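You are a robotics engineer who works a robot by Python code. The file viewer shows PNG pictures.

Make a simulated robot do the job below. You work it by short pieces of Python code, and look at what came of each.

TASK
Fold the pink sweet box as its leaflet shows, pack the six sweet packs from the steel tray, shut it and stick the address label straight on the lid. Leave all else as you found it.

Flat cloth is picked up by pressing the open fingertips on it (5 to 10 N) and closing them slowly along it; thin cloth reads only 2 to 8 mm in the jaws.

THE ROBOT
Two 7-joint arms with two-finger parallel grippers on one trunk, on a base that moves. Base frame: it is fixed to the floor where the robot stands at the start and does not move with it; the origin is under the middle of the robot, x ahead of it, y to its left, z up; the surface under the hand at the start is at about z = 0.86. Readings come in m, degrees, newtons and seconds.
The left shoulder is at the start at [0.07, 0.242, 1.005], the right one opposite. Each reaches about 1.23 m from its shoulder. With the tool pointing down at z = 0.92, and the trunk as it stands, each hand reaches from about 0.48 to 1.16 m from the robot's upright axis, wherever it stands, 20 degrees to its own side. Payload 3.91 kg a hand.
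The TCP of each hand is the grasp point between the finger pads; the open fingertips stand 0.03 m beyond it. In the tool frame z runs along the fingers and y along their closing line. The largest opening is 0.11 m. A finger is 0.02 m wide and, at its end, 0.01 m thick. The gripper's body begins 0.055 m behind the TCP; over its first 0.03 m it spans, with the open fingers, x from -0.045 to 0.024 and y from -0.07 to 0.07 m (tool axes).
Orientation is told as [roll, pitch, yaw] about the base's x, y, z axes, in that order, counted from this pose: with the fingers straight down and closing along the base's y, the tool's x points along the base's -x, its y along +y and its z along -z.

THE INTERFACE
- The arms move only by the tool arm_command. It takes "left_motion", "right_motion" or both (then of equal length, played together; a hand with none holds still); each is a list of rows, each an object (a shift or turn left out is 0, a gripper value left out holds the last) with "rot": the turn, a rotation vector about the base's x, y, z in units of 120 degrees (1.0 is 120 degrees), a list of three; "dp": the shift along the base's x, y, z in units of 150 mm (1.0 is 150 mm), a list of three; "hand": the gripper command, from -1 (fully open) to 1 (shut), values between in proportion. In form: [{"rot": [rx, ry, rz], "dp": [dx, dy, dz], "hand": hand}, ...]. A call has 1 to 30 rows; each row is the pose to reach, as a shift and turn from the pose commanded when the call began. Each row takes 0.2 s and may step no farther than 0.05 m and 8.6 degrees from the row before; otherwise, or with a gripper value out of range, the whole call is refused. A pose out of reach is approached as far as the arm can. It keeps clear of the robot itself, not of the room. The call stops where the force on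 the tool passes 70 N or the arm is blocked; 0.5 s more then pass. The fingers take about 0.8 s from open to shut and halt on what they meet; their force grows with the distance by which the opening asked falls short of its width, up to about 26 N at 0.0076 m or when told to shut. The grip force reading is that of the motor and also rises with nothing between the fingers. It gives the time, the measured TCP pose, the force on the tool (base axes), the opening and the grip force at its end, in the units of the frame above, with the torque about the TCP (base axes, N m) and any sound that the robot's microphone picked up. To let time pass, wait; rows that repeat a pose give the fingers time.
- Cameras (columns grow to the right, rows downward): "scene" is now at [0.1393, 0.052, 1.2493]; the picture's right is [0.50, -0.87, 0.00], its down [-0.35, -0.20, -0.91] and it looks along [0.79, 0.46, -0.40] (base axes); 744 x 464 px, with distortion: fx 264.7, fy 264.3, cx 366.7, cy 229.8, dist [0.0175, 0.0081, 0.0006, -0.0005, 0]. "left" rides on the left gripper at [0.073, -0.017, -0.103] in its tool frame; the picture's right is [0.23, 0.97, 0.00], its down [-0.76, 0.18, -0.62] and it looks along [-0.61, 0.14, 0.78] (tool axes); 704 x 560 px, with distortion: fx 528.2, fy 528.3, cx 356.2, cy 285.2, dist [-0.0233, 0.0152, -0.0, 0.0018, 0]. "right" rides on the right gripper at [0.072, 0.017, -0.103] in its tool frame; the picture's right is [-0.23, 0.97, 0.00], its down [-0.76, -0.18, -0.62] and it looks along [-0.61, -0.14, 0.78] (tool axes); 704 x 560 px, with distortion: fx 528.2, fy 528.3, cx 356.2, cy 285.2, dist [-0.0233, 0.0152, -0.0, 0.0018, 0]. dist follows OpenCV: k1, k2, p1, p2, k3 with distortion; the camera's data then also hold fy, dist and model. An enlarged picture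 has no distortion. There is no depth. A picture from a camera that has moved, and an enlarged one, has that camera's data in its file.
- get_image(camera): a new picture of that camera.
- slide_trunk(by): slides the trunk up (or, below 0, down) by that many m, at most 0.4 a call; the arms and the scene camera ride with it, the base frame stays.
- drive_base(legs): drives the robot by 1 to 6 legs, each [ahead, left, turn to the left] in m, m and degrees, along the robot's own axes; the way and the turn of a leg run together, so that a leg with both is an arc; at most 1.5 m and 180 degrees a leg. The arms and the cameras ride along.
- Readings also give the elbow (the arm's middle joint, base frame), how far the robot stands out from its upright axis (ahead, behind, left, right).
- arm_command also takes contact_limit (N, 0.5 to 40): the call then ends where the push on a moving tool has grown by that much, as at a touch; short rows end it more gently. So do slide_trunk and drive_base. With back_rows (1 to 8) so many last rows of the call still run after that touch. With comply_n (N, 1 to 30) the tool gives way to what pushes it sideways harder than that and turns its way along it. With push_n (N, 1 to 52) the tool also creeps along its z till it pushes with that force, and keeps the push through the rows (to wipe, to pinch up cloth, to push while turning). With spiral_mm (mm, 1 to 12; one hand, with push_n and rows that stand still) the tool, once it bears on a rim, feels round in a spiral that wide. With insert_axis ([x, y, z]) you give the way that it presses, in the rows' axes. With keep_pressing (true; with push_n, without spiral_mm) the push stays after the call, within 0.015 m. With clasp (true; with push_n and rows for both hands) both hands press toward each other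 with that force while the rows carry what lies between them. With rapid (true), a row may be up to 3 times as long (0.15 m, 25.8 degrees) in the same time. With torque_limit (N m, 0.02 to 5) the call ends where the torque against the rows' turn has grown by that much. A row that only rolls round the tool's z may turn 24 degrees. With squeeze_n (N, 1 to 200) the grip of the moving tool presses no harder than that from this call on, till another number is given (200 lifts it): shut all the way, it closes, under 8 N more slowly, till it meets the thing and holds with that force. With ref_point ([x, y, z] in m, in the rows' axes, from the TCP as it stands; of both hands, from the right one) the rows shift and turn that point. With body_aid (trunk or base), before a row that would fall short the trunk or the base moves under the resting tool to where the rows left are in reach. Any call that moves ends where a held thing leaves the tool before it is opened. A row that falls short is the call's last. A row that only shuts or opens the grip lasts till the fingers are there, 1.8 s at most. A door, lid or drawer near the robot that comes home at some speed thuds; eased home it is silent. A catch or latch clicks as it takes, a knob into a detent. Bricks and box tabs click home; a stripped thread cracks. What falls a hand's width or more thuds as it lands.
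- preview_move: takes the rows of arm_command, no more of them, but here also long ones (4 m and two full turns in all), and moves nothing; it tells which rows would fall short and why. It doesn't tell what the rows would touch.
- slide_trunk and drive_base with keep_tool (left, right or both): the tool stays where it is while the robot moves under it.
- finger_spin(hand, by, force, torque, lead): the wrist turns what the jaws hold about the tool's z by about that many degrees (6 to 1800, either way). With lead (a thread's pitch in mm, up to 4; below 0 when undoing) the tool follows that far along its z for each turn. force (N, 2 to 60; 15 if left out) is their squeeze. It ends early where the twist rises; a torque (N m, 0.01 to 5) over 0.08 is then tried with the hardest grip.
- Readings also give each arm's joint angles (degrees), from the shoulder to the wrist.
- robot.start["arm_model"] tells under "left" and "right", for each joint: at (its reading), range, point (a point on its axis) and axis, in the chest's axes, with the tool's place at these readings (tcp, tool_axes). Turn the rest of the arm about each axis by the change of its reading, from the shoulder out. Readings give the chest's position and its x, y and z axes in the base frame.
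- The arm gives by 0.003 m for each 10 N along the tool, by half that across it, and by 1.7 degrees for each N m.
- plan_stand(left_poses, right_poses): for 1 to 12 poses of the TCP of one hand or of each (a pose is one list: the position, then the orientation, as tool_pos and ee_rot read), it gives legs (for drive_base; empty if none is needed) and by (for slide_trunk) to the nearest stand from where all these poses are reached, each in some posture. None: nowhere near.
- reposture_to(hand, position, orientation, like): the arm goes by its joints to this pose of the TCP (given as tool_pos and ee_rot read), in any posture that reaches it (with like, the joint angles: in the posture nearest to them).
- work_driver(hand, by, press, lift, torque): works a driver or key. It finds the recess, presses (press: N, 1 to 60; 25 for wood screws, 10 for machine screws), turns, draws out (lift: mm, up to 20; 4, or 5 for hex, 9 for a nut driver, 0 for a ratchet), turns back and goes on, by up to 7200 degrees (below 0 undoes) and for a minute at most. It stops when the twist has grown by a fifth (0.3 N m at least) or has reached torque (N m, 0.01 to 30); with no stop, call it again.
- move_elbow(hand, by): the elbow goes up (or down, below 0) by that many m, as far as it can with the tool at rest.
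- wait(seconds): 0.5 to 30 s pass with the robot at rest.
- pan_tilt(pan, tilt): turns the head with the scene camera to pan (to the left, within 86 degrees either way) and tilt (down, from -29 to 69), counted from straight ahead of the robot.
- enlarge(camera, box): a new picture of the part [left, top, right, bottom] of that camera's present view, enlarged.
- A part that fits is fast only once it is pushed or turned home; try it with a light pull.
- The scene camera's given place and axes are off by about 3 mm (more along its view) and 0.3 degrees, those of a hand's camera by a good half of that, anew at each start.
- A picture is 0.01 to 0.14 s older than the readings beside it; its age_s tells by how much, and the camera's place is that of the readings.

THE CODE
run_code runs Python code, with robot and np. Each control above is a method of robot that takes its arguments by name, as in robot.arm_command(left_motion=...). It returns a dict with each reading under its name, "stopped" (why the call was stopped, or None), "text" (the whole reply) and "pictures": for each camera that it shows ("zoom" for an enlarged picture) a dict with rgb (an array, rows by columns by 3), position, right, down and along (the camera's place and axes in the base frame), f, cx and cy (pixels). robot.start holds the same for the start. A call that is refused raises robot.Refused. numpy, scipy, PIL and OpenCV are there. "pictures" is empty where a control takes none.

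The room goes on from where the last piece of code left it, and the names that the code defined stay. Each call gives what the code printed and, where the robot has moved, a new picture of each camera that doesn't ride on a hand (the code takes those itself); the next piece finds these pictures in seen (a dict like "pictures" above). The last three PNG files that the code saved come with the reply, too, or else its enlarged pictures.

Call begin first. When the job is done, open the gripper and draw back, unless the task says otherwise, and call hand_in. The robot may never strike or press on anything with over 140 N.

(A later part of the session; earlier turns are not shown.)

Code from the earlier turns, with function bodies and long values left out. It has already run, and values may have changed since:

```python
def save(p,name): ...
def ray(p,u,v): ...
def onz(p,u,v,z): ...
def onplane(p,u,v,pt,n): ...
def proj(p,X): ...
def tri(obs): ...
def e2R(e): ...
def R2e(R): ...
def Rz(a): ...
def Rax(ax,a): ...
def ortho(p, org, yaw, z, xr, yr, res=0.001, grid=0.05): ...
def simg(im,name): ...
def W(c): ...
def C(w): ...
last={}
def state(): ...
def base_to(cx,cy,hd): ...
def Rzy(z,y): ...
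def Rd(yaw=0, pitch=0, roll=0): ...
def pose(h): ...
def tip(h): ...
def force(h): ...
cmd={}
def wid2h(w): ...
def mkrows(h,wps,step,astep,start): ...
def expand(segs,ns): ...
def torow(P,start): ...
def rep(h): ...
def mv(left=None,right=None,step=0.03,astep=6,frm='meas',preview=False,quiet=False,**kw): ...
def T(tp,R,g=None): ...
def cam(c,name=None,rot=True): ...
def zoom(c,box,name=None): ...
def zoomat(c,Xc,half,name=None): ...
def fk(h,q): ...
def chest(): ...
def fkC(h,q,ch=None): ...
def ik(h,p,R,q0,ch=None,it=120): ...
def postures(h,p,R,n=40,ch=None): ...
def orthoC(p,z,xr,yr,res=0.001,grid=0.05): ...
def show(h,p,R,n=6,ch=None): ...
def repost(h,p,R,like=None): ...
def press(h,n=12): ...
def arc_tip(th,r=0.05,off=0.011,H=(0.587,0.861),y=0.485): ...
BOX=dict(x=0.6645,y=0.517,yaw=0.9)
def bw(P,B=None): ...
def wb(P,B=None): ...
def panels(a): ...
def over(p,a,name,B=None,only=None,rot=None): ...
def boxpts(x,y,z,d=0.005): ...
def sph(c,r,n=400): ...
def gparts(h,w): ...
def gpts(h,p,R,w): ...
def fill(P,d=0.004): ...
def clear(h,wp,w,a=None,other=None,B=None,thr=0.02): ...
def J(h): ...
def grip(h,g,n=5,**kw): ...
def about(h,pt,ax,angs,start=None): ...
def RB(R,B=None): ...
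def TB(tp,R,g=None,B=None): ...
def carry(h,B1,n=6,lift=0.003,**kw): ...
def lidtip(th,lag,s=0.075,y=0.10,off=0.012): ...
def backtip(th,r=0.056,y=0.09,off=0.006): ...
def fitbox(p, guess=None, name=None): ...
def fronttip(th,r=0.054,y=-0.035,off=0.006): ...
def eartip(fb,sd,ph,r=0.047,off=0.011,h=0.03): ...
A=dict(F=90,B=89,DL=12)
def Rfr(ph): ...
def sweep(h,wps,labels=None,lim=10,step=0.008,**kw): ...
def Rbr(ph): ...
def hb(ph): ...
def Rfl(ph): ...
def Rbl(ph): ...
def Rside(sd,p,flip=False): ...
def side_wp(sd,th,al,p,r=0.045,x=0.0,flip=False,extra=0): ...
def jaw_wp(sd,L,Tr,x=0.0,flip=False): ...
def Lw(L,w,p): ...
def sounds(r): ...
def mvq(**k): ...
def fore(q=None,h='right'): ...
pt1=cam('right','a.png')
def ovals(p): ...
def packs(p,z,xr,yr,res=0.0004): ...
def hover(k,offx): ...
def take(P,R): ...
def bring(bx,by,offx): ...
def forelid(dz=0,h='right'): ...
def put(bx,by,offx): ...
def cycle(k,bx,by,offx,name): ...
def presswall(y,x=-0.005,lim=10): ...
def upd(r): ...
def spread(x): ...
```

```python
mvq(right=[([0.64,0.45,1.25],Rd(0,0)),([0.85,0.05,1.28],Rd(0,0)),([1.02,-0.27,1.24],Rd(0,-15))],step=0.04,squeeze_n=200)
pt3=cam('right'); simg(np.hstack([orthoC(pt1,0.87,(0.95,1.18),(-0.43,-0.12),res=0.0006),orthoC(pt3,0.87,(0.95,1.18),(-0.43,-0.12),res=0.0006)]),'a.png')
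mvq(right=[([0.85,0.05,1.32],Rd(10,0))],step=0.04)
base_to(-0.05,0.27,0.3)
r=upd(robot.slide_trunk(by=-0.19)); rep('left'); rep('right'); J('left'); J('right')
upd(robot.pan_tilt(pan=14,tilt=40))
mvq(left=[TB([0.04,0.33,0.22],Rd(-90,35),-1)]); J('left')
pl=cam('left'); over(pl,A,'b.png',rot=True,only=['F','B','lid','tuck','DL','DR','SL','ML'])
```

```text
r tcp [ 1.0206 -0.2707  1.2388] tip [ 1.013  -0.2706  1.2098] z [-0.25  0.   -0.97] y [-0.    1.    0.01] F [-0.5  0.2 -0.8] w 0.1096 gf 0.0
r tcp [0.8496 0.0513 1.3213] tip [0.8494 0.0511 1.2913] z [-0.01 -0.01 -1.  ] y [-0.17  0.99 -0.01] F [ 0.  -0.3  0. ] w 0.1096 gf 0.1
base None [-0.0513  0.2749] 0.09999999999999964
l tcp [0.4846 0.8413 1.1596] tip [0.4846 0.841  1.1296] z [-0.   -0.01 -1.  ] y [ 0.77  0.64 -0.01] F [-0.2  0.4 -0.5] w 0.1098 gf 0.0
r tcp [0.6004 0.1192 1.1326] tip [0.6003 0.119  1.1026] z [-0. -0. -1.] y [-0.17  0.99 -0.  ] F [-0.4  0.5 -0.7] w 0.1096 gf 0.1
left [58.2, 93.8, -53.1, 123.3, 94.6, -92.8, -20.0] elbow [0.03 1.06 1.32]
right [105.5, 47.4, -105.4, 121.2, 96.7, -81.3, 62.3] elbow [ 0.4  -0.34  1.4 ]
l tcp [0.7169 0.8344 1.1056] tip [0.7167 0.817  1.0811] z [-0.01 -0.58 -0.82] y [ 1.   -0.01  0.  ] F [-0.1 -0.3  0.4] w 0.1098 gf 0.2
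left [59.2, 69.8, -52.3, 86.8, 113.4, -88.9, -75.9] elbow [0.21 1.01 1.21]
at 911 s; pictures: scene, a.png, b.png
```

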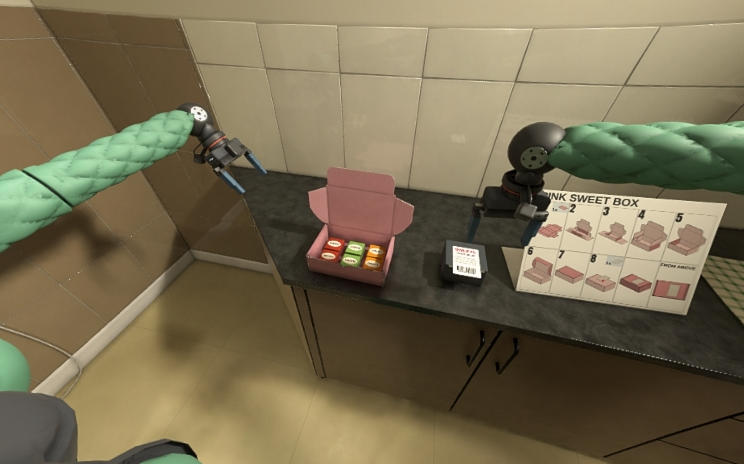

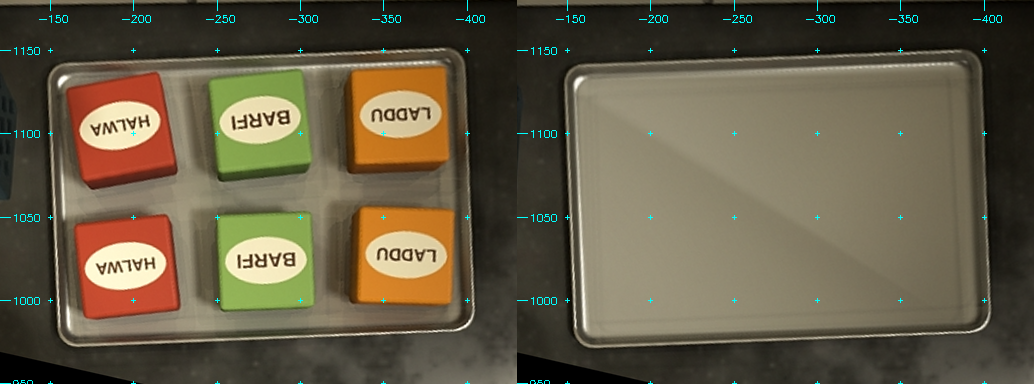

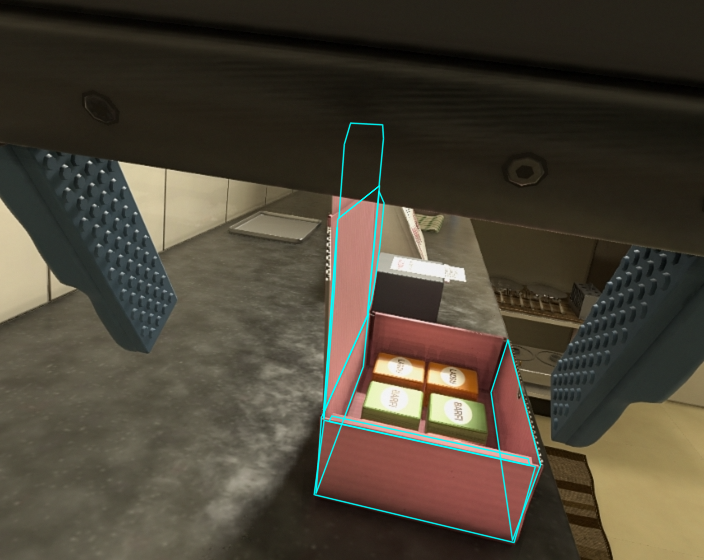

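```python
A.update(B=87,lid=-2,DL=5,DR=0)
Rt=Rd(-90,0)
mvq(left=[TB([0.07,0.22,0.36],Rd(-90,15),wid2h(0.045)),TB([0.097,0.025,0.32],Rt)]); J('left')
pl=cam('left'); over(pl,A,'a.png',rot=True,only=['B','lid','tuck','DL','DR'])
def flaptip(sd,ph,r=0.042,off=0.012,s=0.095,lean=5):
    t=np.radians(ph); loc=np.array([-r*np.sin(t)+off*np.cos(t),sd*(0.111+r*np.cos(t)+off*np.sin(t)),s])
    return np.array([0.0806,0,0.069])+Rax([0,1,0],lean)@loc
def Rfp(sd,ph): return Rd(-sd*float(np.interp(ph,[0,60,90,115,140],[92,80,66,54,44])),40)
SF=((0,.018),(20,.016),(40,.015),(60,.013),(80,.012),(100,.011),(115,.010),(128,.009),(138,.008))
oth=(*TB([0.0955,0.025,0.234],Rt)[:2],0.003)
for ph,o in SF:
    w=TB(flaptip(-1,ph,off=o),Rfp(-1,ph)); print(ph,clear('right',w,0,dict(A,DR=ph),oth),ik('right',w[0],w[1],last['right_joint angles'])[0].round())
```

```text
l tcp [0.771  0.5114 1.2108] tip [0.771  0.5117 1.1808] z [ 0.    0.01 -1.  ] y [ 1.   -0.01  0.  ] F [-0.8  0.6  0. ] w 0.0448 gf 0.1
left [85.4, 44.1, -72.0, 97.2, 87.7, -105.0, -38.8] elbow [0.43 0.87 1.28]
0 {'fing-DR': 0} [ 83.  31. -91.  91. 108. -52. -40.]
20 {'fing-DR': 2} [ 84.  33. -93.  96. 104. -49. -33.]
40 {'fing-DR': 3} [ 85.  34. -95. 100. 100. -46. -24.]
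60 {'fing-DR': 1} [ 87.  34. -97. 103.  94. -43. -15.]
80 {'fing-DR': 0} [  89.   33. -100.  106.   82.  -40.    6.]
100 {'fing-DR': 1} [  90.   31. -102.  109.   69.  -42.   26.]
115 {'fing-DR': 1} [  91.   29. -103.  109.   62.  -45.   40.]
128 {'fing-DR': 1} [  92.   27. -103.  109.   57.  -47.   48.]
138 {'fing-DR': 1} [  92.   26. -104.  109.   55.  -49.   54.]
at 915 s; pictures: scene, a.png
```

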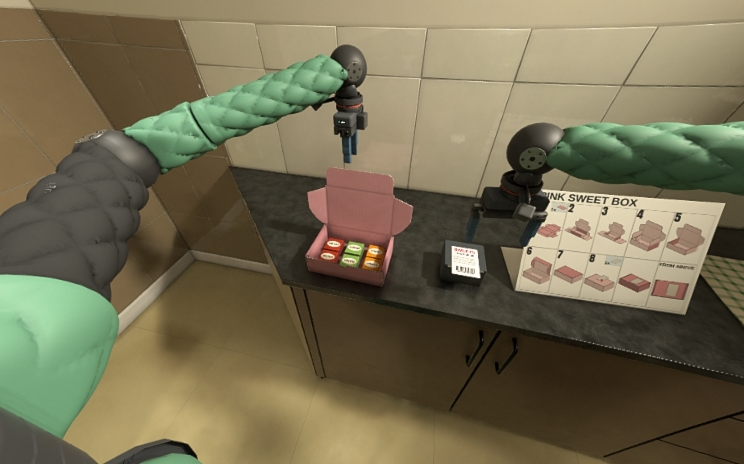

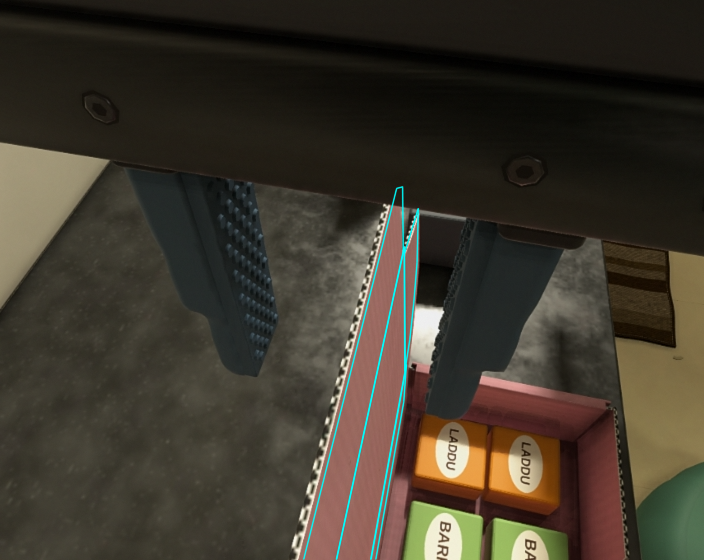

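```python
Rt5=Rax([0,1,0],5)@Rt
r=mvq(left=[TB([0.102,0.025,0.30],Rt5),TB([0.0955,0.025,0.235],Rt5)],step=0.012,contact_limit=4)
grip('left',1,6,squeeze_n=200)
r=mvq(right=[([0.66,0.18,1.14],Rd(60,25),1),TB([0.125,-0.235,0.21],Rfp(-1,0)),TB(flaptip(-1,0,off=0.036),Rfp(-1,0))],step=0.02); J('right'); print(fore())
wps=[TB(flaptip(-1,ph,off=o),Rfp(-1,ph)) for ph,o in SF]
ok=np.linalg.norm(pose('right')[0]-cmd['right'][0])<0.005 and sweep('right',wps,SF,lim=10,step=0.01)
pr=cam('right'); over(pr,dict(A,DR=138),'a.png',rot=True,only=['B','lid','DR','MR'])
if ok:
    mvq(right=[wps[-3],wps[-4],TB(flaptip(-1,75,off=0.035),Rfp(-1,75)),TB([0.0,-0.22,0.22],Rd(70,25),-1)],step=0.02)
    pl=cam('left'); over(pl,dict(A,DR=90),'b.png',rot=True,only=['B','lid','DR','MR'])
    zoomat('scene',bw([0.05,0.0,0.14]),70,'c.png')
```

```text
l tcp [0.7717 0.5127 1.1255] tip [0.7691 0.5125 1.0956] z [-0.09 -0.01 -1.  ] y [ 1.   -0.01 -0.09] F [-0.6  0.1  1. ] w 0.0448 gf 0.1
l tcp [0.7712 0.5126 1.125 ] tip [0.7685 0.5126 1.0951] z [-0.09 -0.   -1.  ] y [ 1.   -0.01 -0.09] F [-0.7 -1.9 -0.2] w 0.0021 gf 26.0
r tcp [0.7972 0.3172 1.045 ] tip [0.7967 0.3365 1.0221] z [-0.01  0.64 -0.76] y [-1.   -0.02  0.  ] F [ 0.3  0.5 -0.5] w 0.0 gf 19.8
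right [83.0, 31.1, -91.0, 90.0, 109.1, -52.4, -41.8] elbow [ 0.5  -0.21  1.25]
0.14505685646011854
(0, 0.018) [ 0.1068 -0.1545  0.1598] F [-0.4  0.1 -0.1] w 0.0
(20, 0.016) [ 0.0894 -0.1567  0.1649] F [ 1.5 -1.4 -1.5] w 0.0
(40, 0.015) [ 0.0737 -0.1507  0.1661] F [ 3.5 -1.3  0.4] w 0.0
(60, 0.013) [ 0.0605 -0.1439  0.167 ] F [ 3.2 -0.6 -0.1] w 0.0
(80, 0.012) [ 0.0488 -0.1319  0.1664] F [ 2.1 -0.9  1.2] w 0.0
(100, 0.011) [ 0.0443 -0.1136  0.1677] F [ 0.2 -2.2 -1.1] w 0.0
(115, 0.01) [ 0.047  -0.1016  0.1656] F [ 1.2 -2.7  0.5] w 0.0
(128, 0.009) [ 0.0506 -0.093   0.1675] F [-0.9 -1.7 -0.3] w 0.0
(138, 0.008) [ 0.0538 -0.0843  0.1675] F [-2.5 -1.1 -0.7] w 0.0
r tcp [0.6671 0.2564 1.1086] tip [0.6717 0.2683 1.0815] z [ 0.15  0.4  -0.9 ] y [-0.94  0.35 -0.  ] F [ 0.3 -0.6  0.1] w 0.1097 gf 0.1
at 938 s; pictures: scene, a.png, b.png, c.png
```

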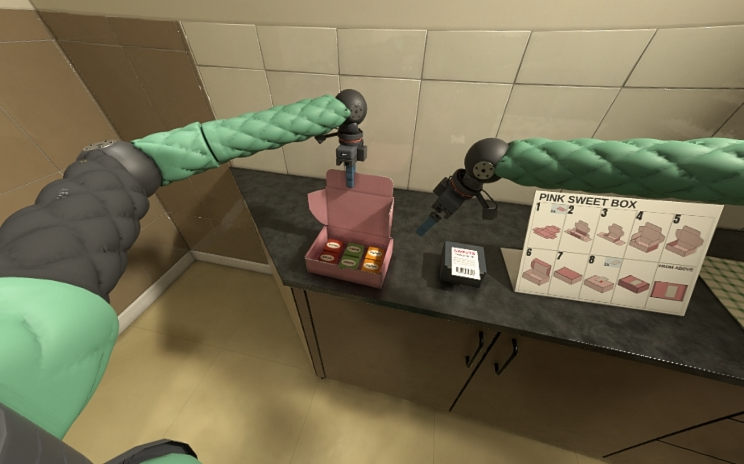

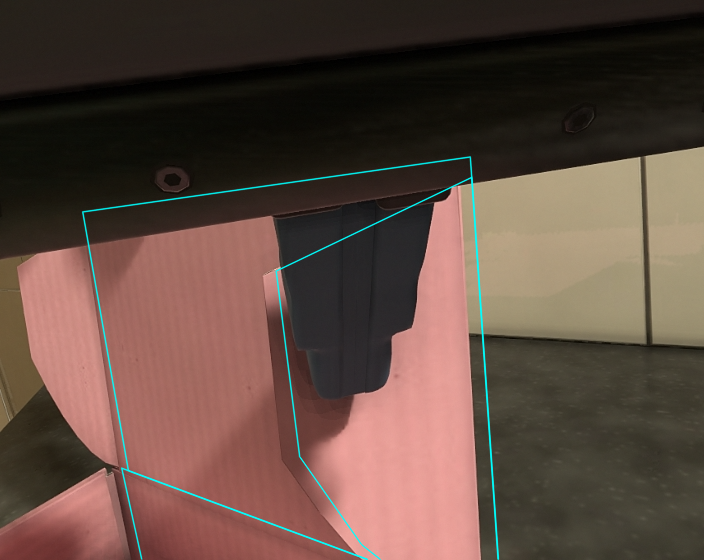

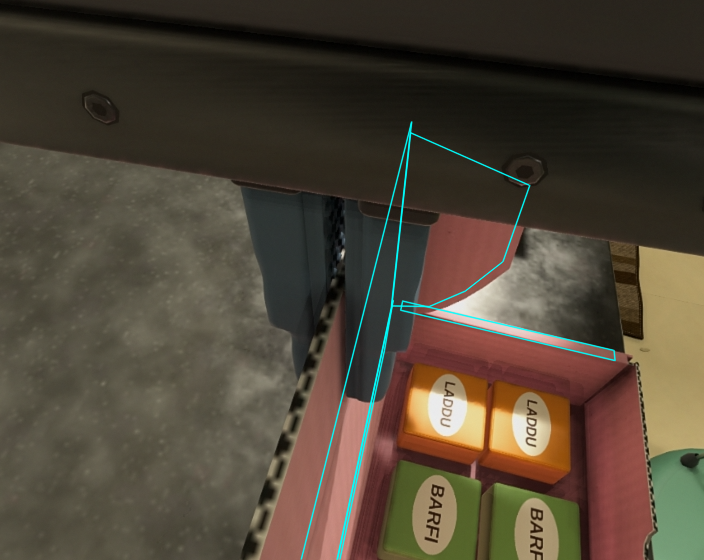

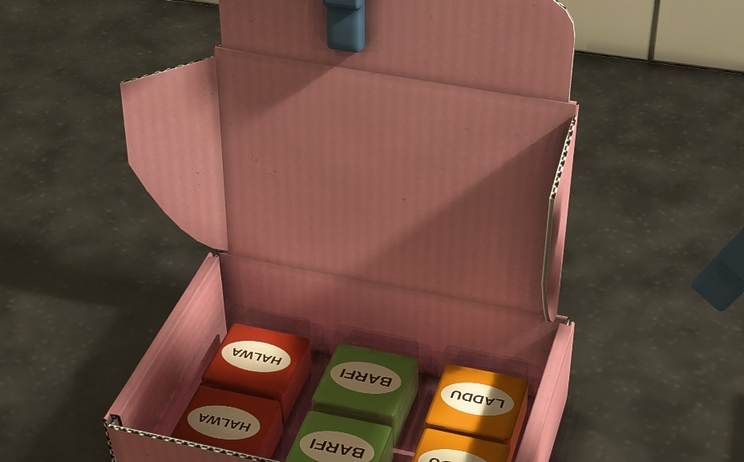

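```python
mvq(right=[TB([-0.07,-0.10,0.20],Rd(10,-5),-1)]); J('right')
pr=cam('right'); simg(orthoC(pr,0.932,(0.55,0.80),(0.33,0.65),res=0.0004,grid=0.02),'b.png')
over(pr,dict(A,DR=90),'a.png',rot=True,only=['B','lid','DR','MR','ML','F'])
```

```text
r tcp [0.6069 0.3907 1.0895] tip [0.6042 0.3901 1.0596] z [-0.09 -0.02 -1.  ] y [-0.16  0.99 -0.  ] F [ 0.1 -0.  -0.4] w 0.1097 gf 0.1
right [103.2, 16.5, -107.2, 105.6, 103.5, -75.1, 75.6] elbow [ 0.54 -0.09  1.42]
at 941 s; pictures: scene, b.png, a.png
```

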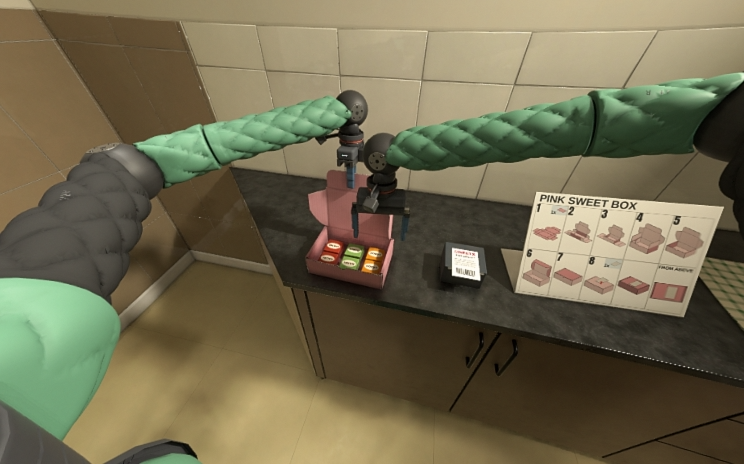

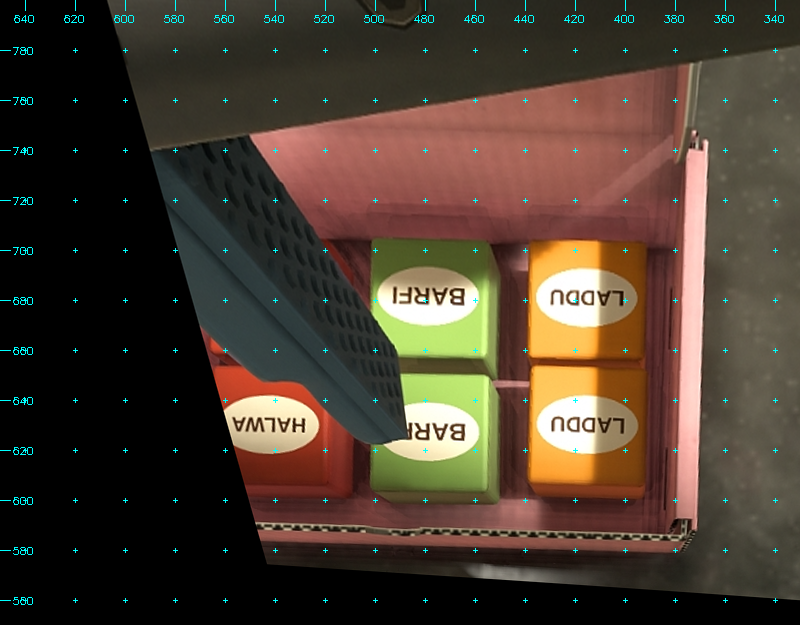

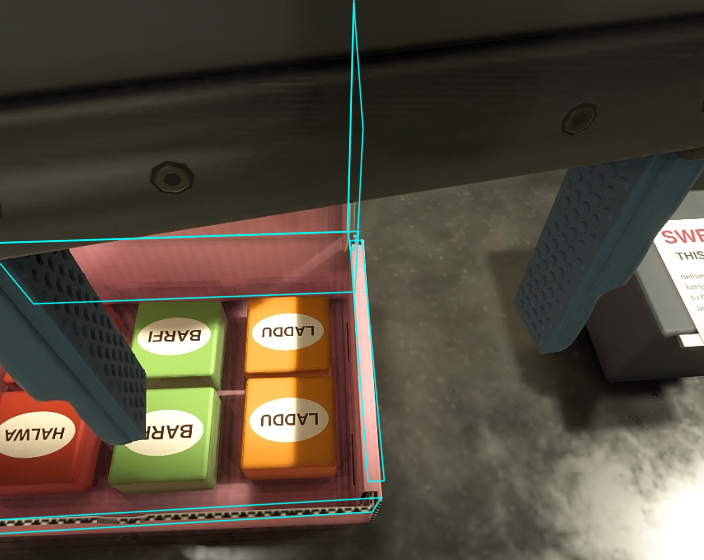

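```python
BOX.update(x=0.6693,y=0.4918,yaw=-1.6); A.update(DR=92)
grip('left',wid2h(0.04),3)
p,R=pose('left'); mvq(left=[(p-0.075*R[:,2],R),TB([0.10,0.20,0.31],Rd(-90,20),1),TB([0.125,0.235,0.21],Rfp(1,0))],step=0.02); J('left')
Rt5r=Rax([0,1,0],5)@Rd(90,0)
mvq(right=[TB([-0.02,-0.10,0.32],Rd(50,0),wid2h(0.045)),TB([0.104,-0.025,0.32],Rt5r)]); J('right')
pr=cam('right'); over(pr,A,'a.png',rot=True,only=['B','lid','tuck','DL'])
```

```text
l tcp [0.7715 0.5125 1.1253] tip [0.769  0.5124 1.0954] z [-0.08 -0.   -1.  ] y [ 1.   -0.01 -0.08] F [0.1 0.4 0.3] w 0.0404 gf 0.0
l tcp [0.801  0.7428 1.0924] tip [0.7997 0.7234 1.0695] z [-0.04 -0.64 -0.76] y [ 1.   -0.06  0.  ] F [-0.6  0.  -0.5] w 0.0001 gf 18.5
left [68.5, 59.4, -64.1, 78.8, 116.8, -85.3, -77.5] elbow [0.31 0.96 1.22]
r tcp [0.7731 0.4649 1.2088] tip [0.7704 0.465  1.1789] z [-0.09  0.   -1.  ] y [-1.    0.03  0.09] F [-0.3  0.5 -0.2] w 0.0443 gf 0.0
right [101.1, 6.6, -95.5, 75.1, 106.2, -90.0, -20.6] elbow [0.55 0.01 1.41]
at 951 s; pictures: scene, a.png
```

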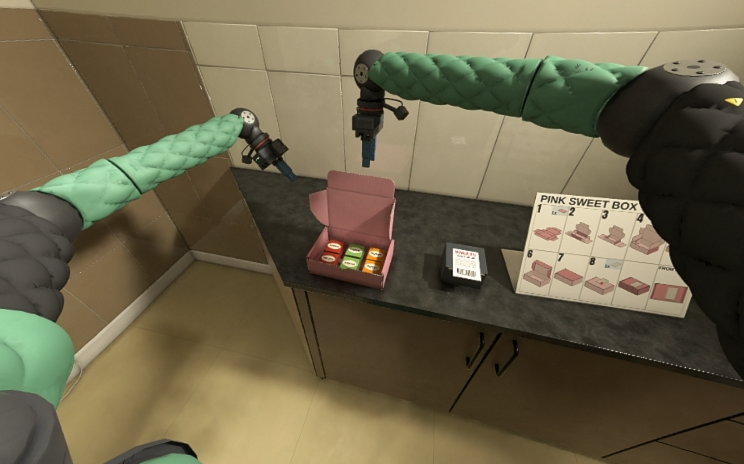

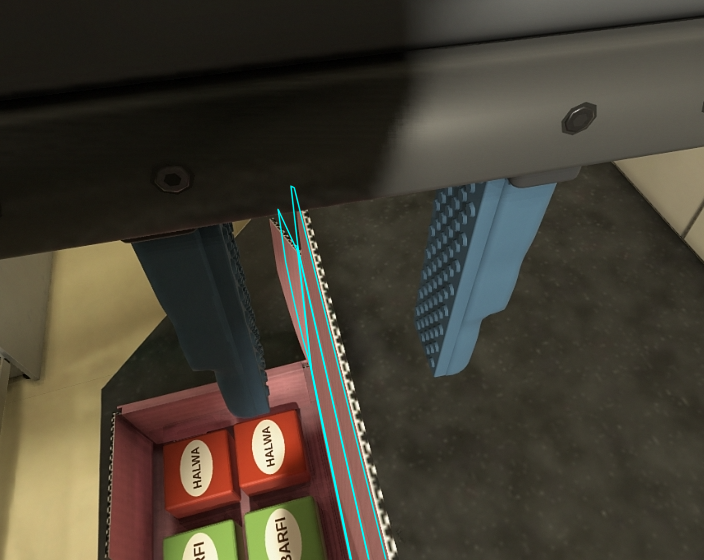

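```python
r=mvq(right=[TB([0.103,-0.025,0.30],Rt5r),TB([0.0965,-0.025,0.235],Rt5r)],step=0.012,contact_limit=4)
grip('right',1,6)
r=mvq(left=[TB(flaptip(1,0,r=0.046,s=0.102,off=0.034),Rfp(1,0))],step=0.02); J('left')
wps=[TB(flaptip(1,ph,r=0.046,s=0.102,off=o),Rfp(1,ph)) for ph,o in SF]
print(clear('left',wps[-1],0,dict(A,DL=138),True))
ok=np.linalg.norm(pose('left')[0]-cmd['left'][0])<0.005 and sweep('left',wps,SF,lim=10,step=0.01)
if ok:
    mvq(left=[wps[-3],wps[-4],TB(flaptip(1,75,off=0.035),Rfp(1,75)),TB([-0.02,0.19,0.22],Rd(-50,15),-1),TB([-0.06,0.10,0.20],Rd(-10,-5))],step=0.02)
    pl=cam('left'); simg(orthoC(pl,0.932,(0.55,0.80),(0.33,0.65),res=0.0004,grid=0.02),'b.png')
    over(pl,dict(A,DL=90),'a.png',rot=True,only=['B','lid','DL','DR','MR','ML','F'])
    zoomat('scene',bw([0.05,0.0,0.14]),70,'c.png')
```

```text
r tcp [0.7684 0.4636 1.1276] tip [0.7657 0.4635 1.0977] z [-0.09 -0.   -1.  ] y [-1.    0.03  0.09] F [-0.1  0.6 -0.4] w 0.0443 gf 0.0
r tcp [0.7688 0.4633 1.1281] tip [0.7661 0.4631 1.0982] z [-0.09 -0.01 -1.  ] y [-1.    0.03  0.09] F [-0.6 -0.9 -0.4] w 0.0023 gf 25.0
l tcp [0.7993 0.6656 1.0534] tip [0.798  0.6463 1.0305] z [-0.04 -0.64 -0.76] y [ 1.   -0.06  0.  ] F [-1.6  0.4  0.3] w 0.0001 gf 18.5
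left [66.2, 56.8, -65.8, 83.8, 114.4, -78.8, -73.0] elbow [0.32 0.95 1.2 ]
{'fing-DL': 1}
(0, 0.018) [0.1069 0.1575 0.1678] F [ 0.5  0.4 -0.4] w 0.0001
(20, 0.016) [0.0892 0.1597 0.1712] F [ 1.5 -0.5  0.3] w 0.0001
(40, 0.015) [0.0715 0.1563 0.1718] F [ 1.7 -0.3 -0.7] w 0.0001
(60, 0.013) [0.0564 0.1442 0.1751] F [ 2.1  0.4 -0.7] w 0.0001
(80, 0.012) [0.0459 0.1308 0.1741] F [1.6 0.9 1.5] w 0.0001
(100, 0.011) [0.0419 0.1149 0.1734] F [ 0.7  1.9 -0.4] w 0.0001
(115, 0.01) [0.0438 0.0994 0.1747] F [-0.1  1.6 -0.2] w 0.0001
(128, 0.009) [0.0488 0.0892 0.1747] F [-1.7  2.   0.5] w 0.0001
(138, 0.008) [0.0519 0.0826 0.1743] F [-1.5  2.5  0.2] w 0.0001
l tcp [0.614  0.5929 1.0905] tip [0.6114 0.5933 1.0606] z [-0.08  0.01 -1.  ] y [ 0.21  0.98 -0.  ] F [-0.8 -0.3  0.5] w 0.1098 gf 0.0
at 973 s; pictures: scene, b.png, a.png, c.png
```

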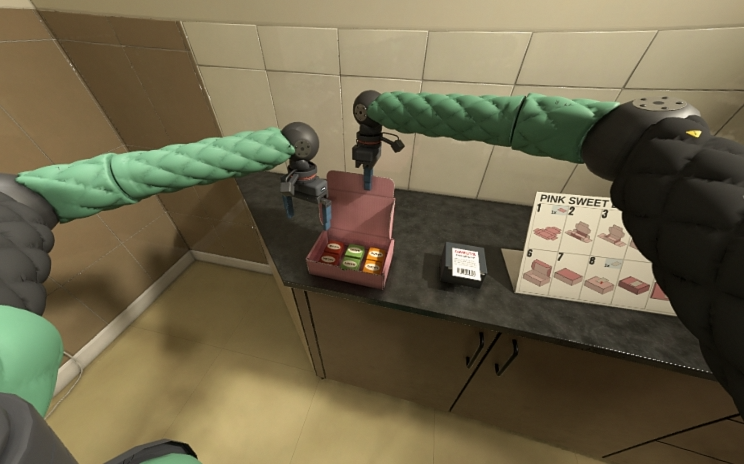

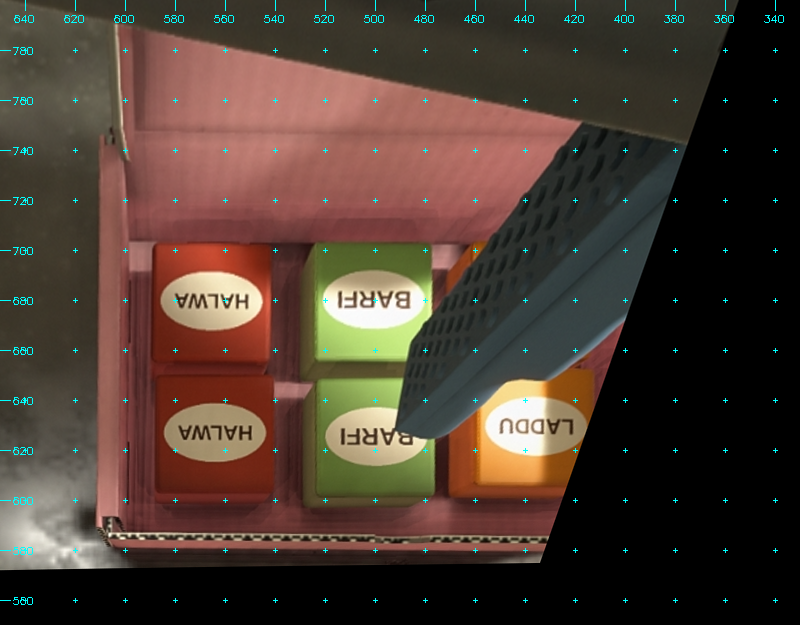

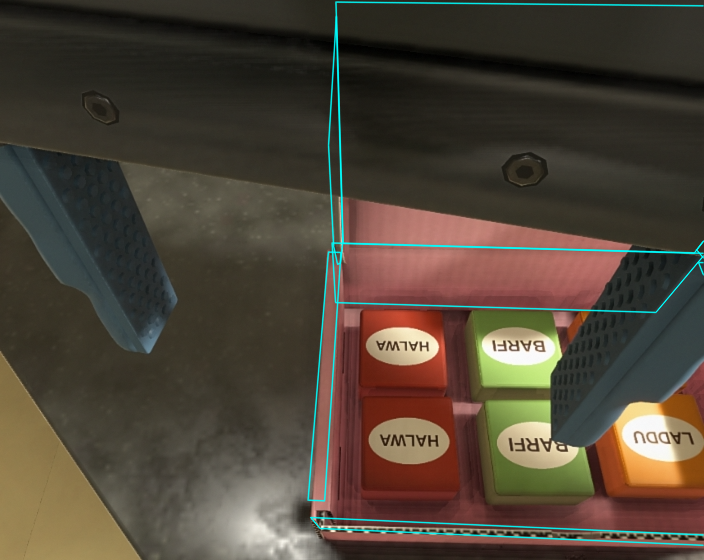

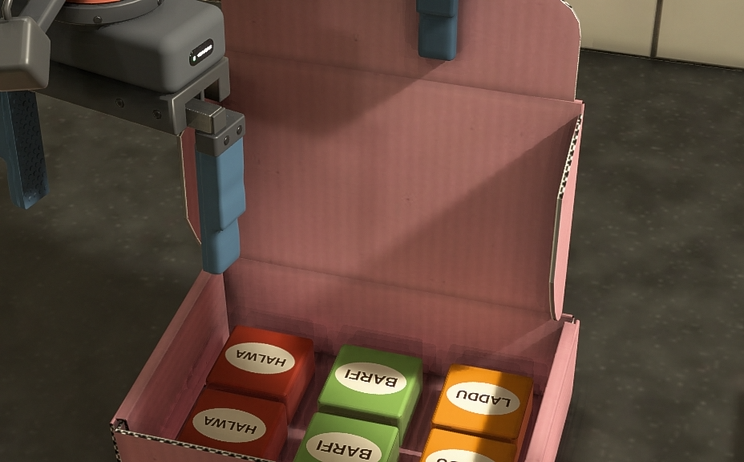

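```python
BOX.update(x=0.667,y=0.488,yaw=-0.5); A.update(DL=92,F=84)
mvq(left=[TB([-0.02,0.24,0.24],Rd(-60,15),1),TB([0.06,0.26,0.22],Rd(-90,25))],step=0.03)
p,R=pose('right'); K=wb(p+0.0466*R[:,2]); Hh=np.array([0.081,K[1],0.069]); print(K,np.linalg.norm(K-Hh))
Rb0=Rz(-BOX['yaw'])@R; ph0=np.degrees(np.arctan2(K[2]-Hh[2],-(K[0]-Hh[0]))); LL=np.linalg.norm(K-Hh); print(ph0)
def tuckpose(phi,tau,dl=0.001):
    k=Hh+(LL+dl)*np.array([-np.cos(np.radians(phi)),0,np.sin(np.radians(phi))])
    Rn=Rax([0,1,0],-((ph0-phi)+tau))@Rb0
    return (bw(k-0.0466*Rn[:,2]),RB(Rn))
path=[tuckpose(ph0,15),tuckpose(94,30),tuckpose(92,45),tuckpose(90,60),tuckpose(90,75),tuckpose(90,91)]
path2=[tuckpose(82,84),tuckpose(74,77),tuckpose(66,70),tuckpose(58,63),tuckpose(50,56),tuckpose(42,50)]
mv(right=path+path2,preview=True)
for w in path+path2[-1:]: print(ik('right',w[0],w[1],last['right_joint angles'])[0].round(),clear('right',w,0.003,None,True))
```

```text
l tcp [0.7303 0.7611 1.1083] tip [0.7301 0.7485 1.0811] z [-0.01 -0.42 -0.91] y [ 1.   -0.01 -0.  ] F [-0.1 -0.2 -0.8] w 0.0 gf 20.7
[ 0.0963 -0.0245  0.2217] 0.1534342726285772
95.71757621181364
every row is in reach
[ 100.    8. -102.   85.   91.  -78.  -12.] {}
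[ 104.    8. -108.   95.   75.  -73.    2.] {}
[ 107.    7. -113.  102.   56.  -74.   18.] {}
[ 107.    4. -119.  107.   38.  -81.   30.] {}
[ 105.    1. -123.  108.   24.  -91.   37.] {}
[ 102.   -3. -129.  106.   10. -102.   42.] {}
[ 109.  -21. -143.  111.   26. -113.   66.] {}
at 977 s; pictures: scene
```

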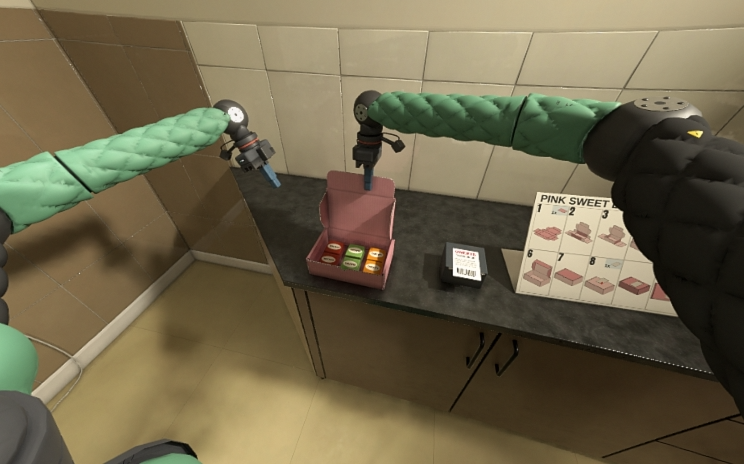

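```python
DK=0.0488; K=wb(p+DK*R[:,2]); LL=np.linalg.norm(K-Hh); ph0=np.degrees(np.arctan2(K[2]-Hh[2],-(K[0]-Hh[0]))); print(LL,ph0)
def tuckpose(phi,tau,dl=0.0007):
    k=Hh+(LL+dl)*np.array([-np.cos(np.radians(phi)),0,np.sin(np.radians(phi))])
    Rn=Rax([0,1,0],-((ph0-phi)+tau))@Rb0
    return (bw(k-DK*Rn[:,2]),RB(Rn))
S=[(ph0,15),(95,30),(94,45),(93,60),(92,75),(91,90),(84,80),(77,72),(70,64)]
ok=sweep('right',[tuckpose(*s) for s in S],S,lim=12,step=0.01); J('right')
pl=cam('left'); over(pl,dict(A,lid=23,tuck=64),'a.png',rot=True,only=['B','lid','DL','tuck','ML','F'])
zoomat('scene',bw([0.03,0.0,0.12]),70,'c.png'); cam('right','b.png');
```

```text
0.15123452079240055 95.72943285118633
(np.float64(95.72943285118633), 15) [ 0.0937 -0.0248  0.2364] F [-1.7  0.2 -0.4] w 0.0023
(95, 30) [ 0.0863 -0.0255  0.2388] F [-0.8 -1.4 -1. ] w 0.0023
(94, 45) [ 0.0777 -0.0225  0.2348] F [-1.2 -0.7  0. ] w 0.0023
(93, 60) [ 0.0735 -0.0254  0.2298] F [ 0.3  0.3 -0.1] w 0.0023
(92, 75) [ 0.067  -0.0241  0.2271] F [0.4 1.9 1.2] w 0.0023
(91, 90) [ 0.0643 -0.024   0.2202] F [-0.7  2.2 -0.8] w 0.0023
(84, 80) [ 0.0485 -0.0252  0.2218] F [ 0.9  0.2 -0.1] w 0.0023
(77, 72) [ 0.0273 -0.0238  0.2182] F [ 1.3 -1.1 -0.3] w 0.0023
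(70, 64) [ 0.0097 -0.0257  0.2133] F [ 0.8  2.1 -0.1] w 0.0023
right [103.5, -2.2, -126.3, 112.8, 16.6, -103.3, 42.7] elbow [0.55 0.09 1.41]
at 987 s; pictures: scene, a.png, c.png, b.png
```

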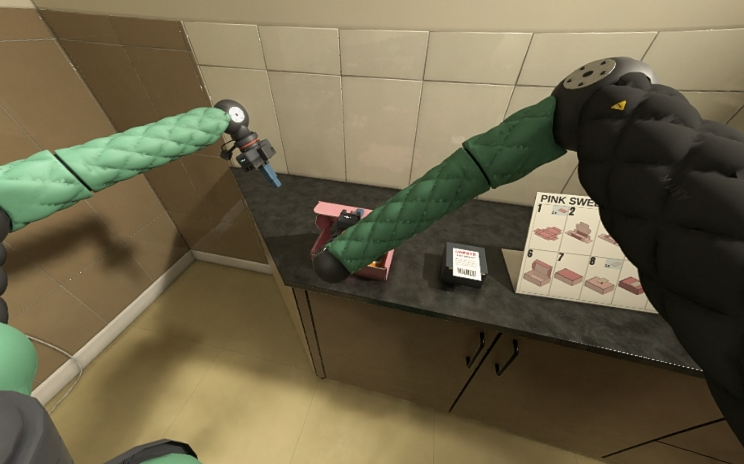

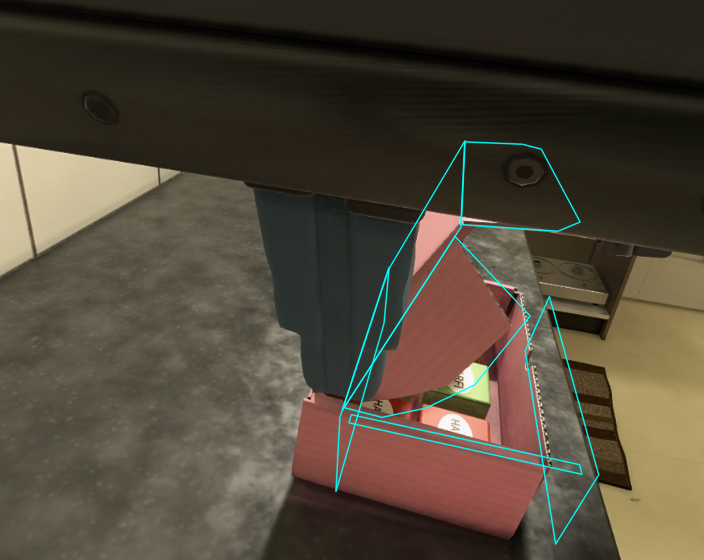

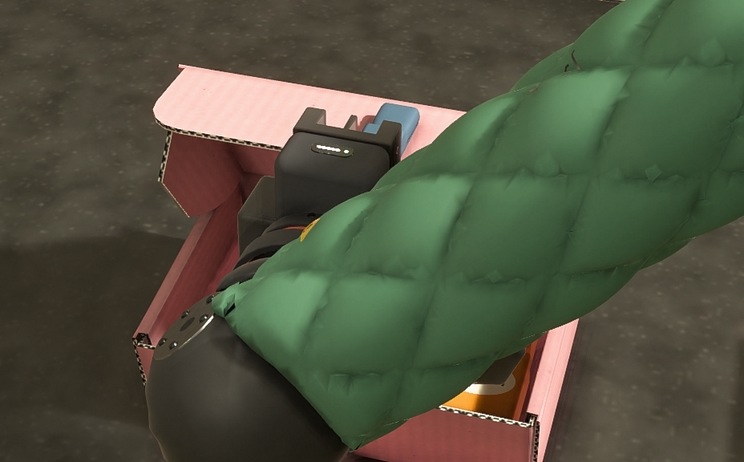

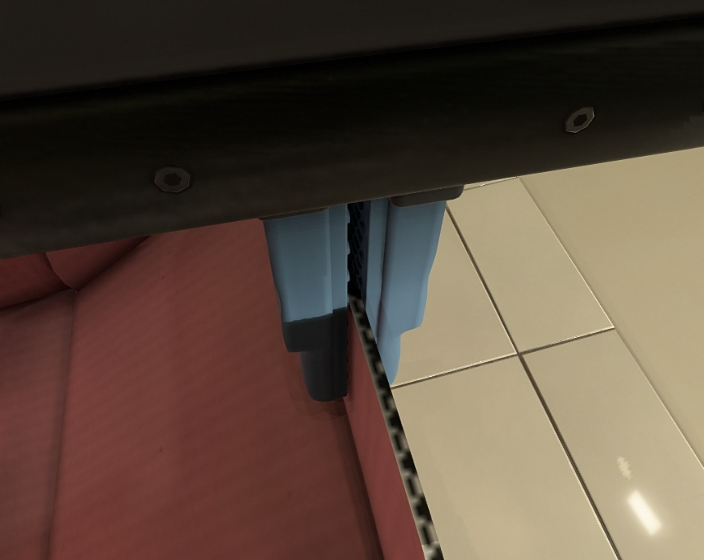

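```python
def ur(p,u,v): h,w=p['rgb'].shape[:2]; return (w-1-u,h-1-v)
for uv in[(293,475),(510,537),(306,393),(547,473)]:
    print(C(onplane(pl,*ur(pl,*uv),W([0,0.611,0]),W([0,1,0]))))
mvq(left=[TB([-0.03,0.20,0.16],Rd(-50,10),-1)])
pl=cam('left'); simg(orthoC(pl,0.932,(0.55,0.82),(0.33,0.68),res=0.0004,grid=0.02),'b.png'); cam('left','a.png');
```

```text
[0.7757 0.611  0.8736]
[0.6221 0.611  0.8625]
[0.771  0.611  0.9489]
[0.6145 0.611  0.926 ]
l tcp [0.6331 0.6934 1.0506] tip [0.6366 0.6893 1.0211] z [ 0.12 -0.13 -0.98] y [0.77 0.64 0.  ] F [ 0.2 -0.4  0.1] w 0.1096 gf 0.1
at 989 s; pictures: scene, b.png, a.png
```

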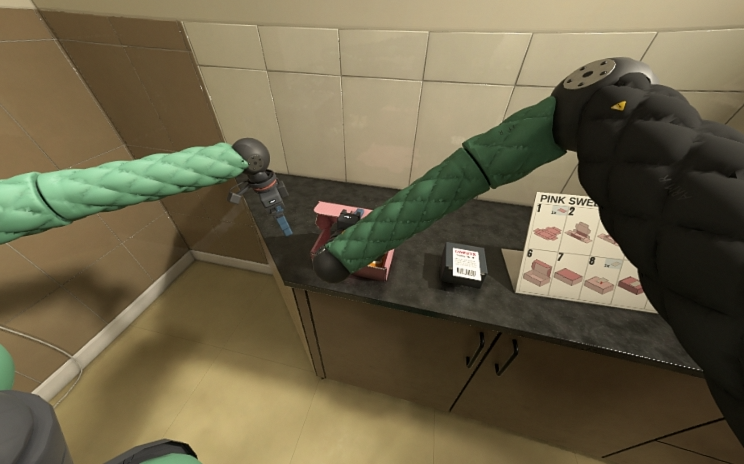

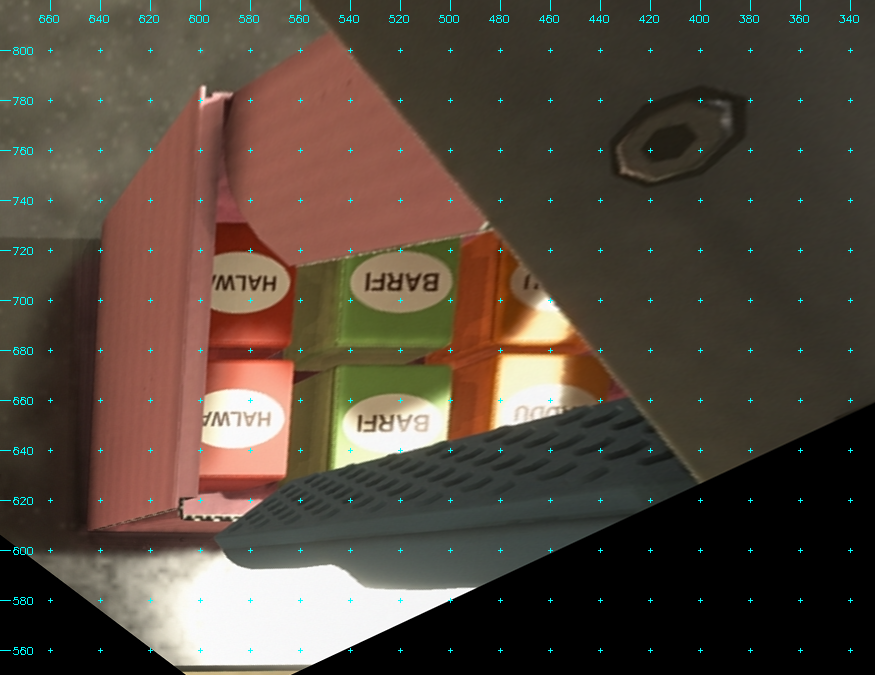

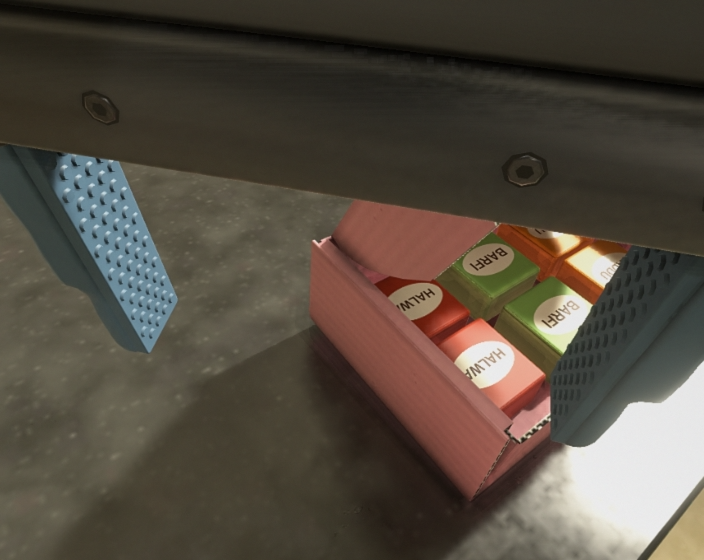

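```python
p,R=pose('right')
r=mvq(right=[(p+[0,0,-0.022],R)],step=0.003,contact_limit=3)
print('K',pose('right')[0]+DK*pose('right')[1][:,2])
mvq(left=[([0.70,0.72,1.06],Rd(-80,12))])
pl=cam('left','a.png'); simg(orthoC(pl,0.932,(0.57,0.82),(0.45,0.70),res=0.0003,grid=0.02),'b.png')
```

```text
STOPPED stopped in row 7 (right hand): the force on the tool changed by as much as was asked; the commanded pose now lies on the row's line, as far along as the tool got
r tcp [0.6477 0.4633 1.0639] tip [0.6775 0.4631 1.0611] z [ 1.   -0.01 -0.09] y [-0.09  0.   -1.  ] F [2.  1.6 0.4] w 0.0023 gf 25.1
K [0.6963 0.4629 1.0594]
l tcp [0.7001 0.7201 1.0612] tip [0.7012 0.7139 1.0319] z [ 0.03 -0.21 -0.98] y [ 0.99  0.17 -0.  ] F [-0.   0.7  0.1] w 0.1096 gf 0.1
at 992 s; pictures: scene, a.png, b.png
```

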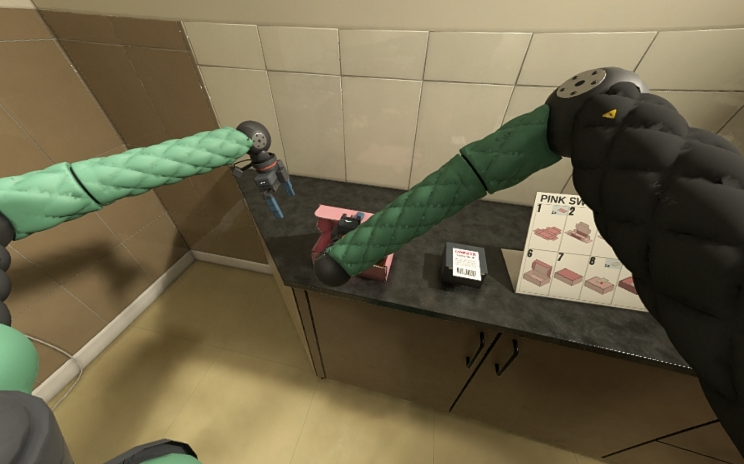

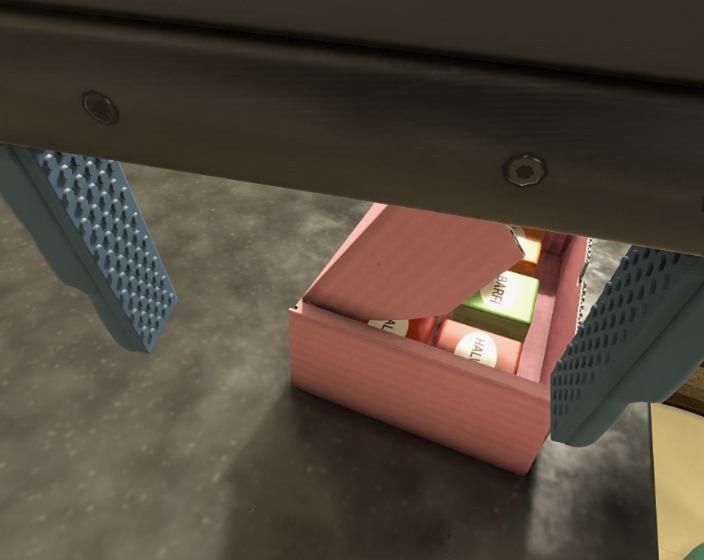

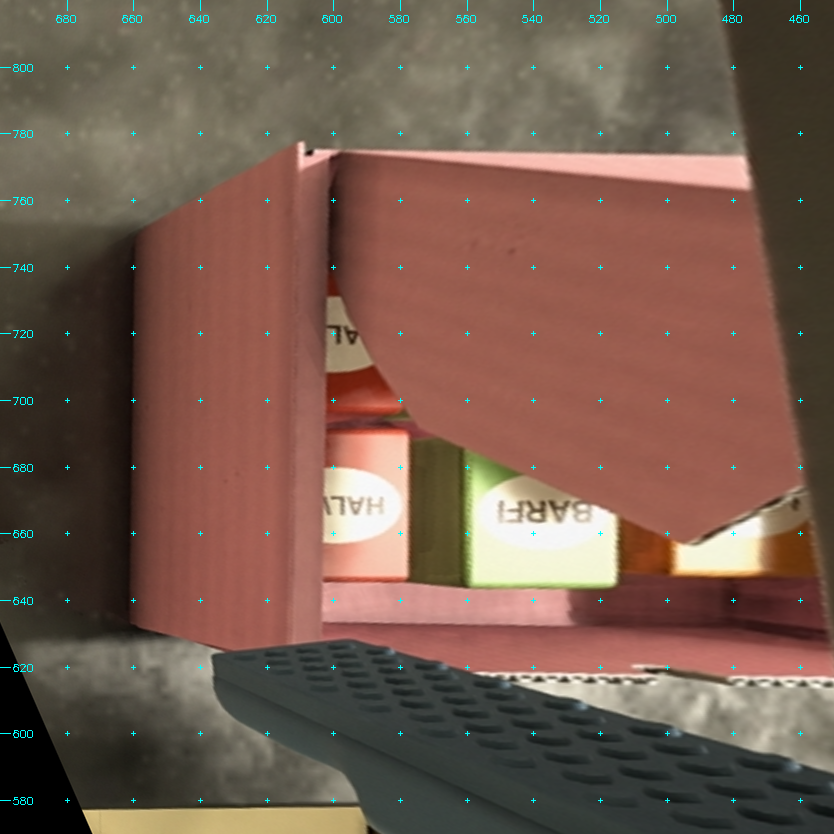

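```python
BOX.update(x=0.698,y=0.4885,yaw=-0.6)
r=upd(robot.move_elbow(hand='right',by=-0.3)); J('right'); rep('right')
p,R=pose('right'); K=wb(p+DK*R[:,2]); Hh=np.array([0.079,K[1],0.069]); LL=np.linalg.norm(K-Hh); phi=np.degrees(np.arctan2(K[2]-Hh[2],-(K[0]-Hh[0]))); print(K,LL,phi)
S=[(63,58),(68,66),(72,74),(72,84),(72,93)]
for s in S[-2:]: print(clear('right',tuckpose(*s),0.003,dict(A,lid=93-s[0],tuck=s[1]),True))
mv(right=[tuckpose(*s) for s in S],preview=True);
```

```text
right [68.3, 11.0, -95.4, 111.9, -18.6, -102.5, 2.2] elbow [ 0.52 -0.04  1.1 ]
r tcp [0.6459 0.4638 1.0658] tip [0.6758 0.4637 1.0632] z [ 1.   -0.01 -0.09] y [-0.09  0.01 -1.  ] F [-0.5  0.3  3.1] w 0.0023 gf 24.5
[-0.0032 -0.025   0.2005] 0.15511383949526988 58.00202646501142
{'fing-tuck': 1}
{'fing-lid': 19, 'fing-tuck': 1}
every row is in reach
at 995 s; pictures: scene
```

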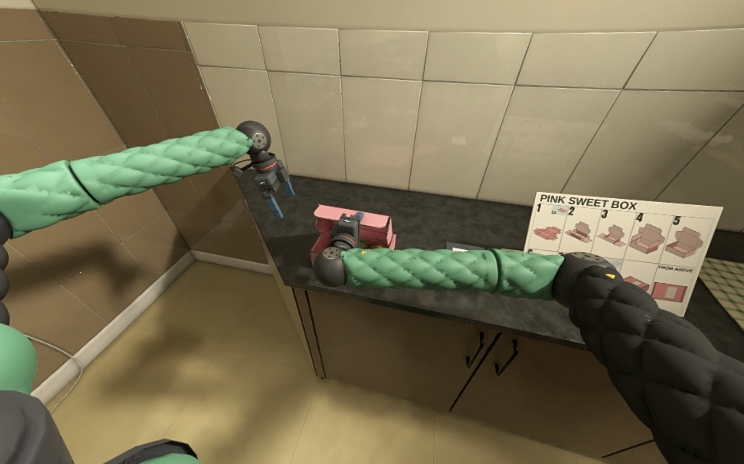

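```python
def tuckrun(S,dl=-0.0005,target=2.5):
    for s in S:
        r=mvq(right=[tuckpose(*s,dl=dl)],step=0.008,astep=4,contact_limit=12,quiet=True)
        if r['stopped']: return None
        upd(robot.wait(seconds=0.5))
        d=np.array([-np.cos(np.radians(s[0])),0,np.sin(np.radians(s[0]))]); f=force('right')@d
        k=wb(pose('right')[0]+DK*pose('right')[1][:,2]); print(s,'f',round(f,1),'L',round(np.linalg.norm(k-Hh),4),'dl',round(dl,4))
        dl=float(np.clip(dl+np.clip((f-target)*0.0003,-0.001,0.0012),-0.005,0.004))
    return dl
dl=tuckrun(S); J('right')
pl=cam('left'); over(pl,dict(A,B=88,lid=20,tuck=93),'a.png',rot=True,only=['B','lid','DL','tuck','ML','SL'])
```

```text
(63, 58) f 4.3 L 0.1524 dl -0.0005
(68, 66) f -0.4 L 0.1516 dl 0.0
(72, 74) f -0.1 L 0.1547 dl -0.0008
(72, 84) f -0.0 L 0.1541 dl -0.0016
(72, 93) f 0.7 L 0.153 dl -0.0024
right [70.9, 9.4, -105.5, 101.6, -43.1, -102.8, 10.3] elbow [ 0.53 -0.02  1.13]
at 1002 s; pictures: scene, a.png
```

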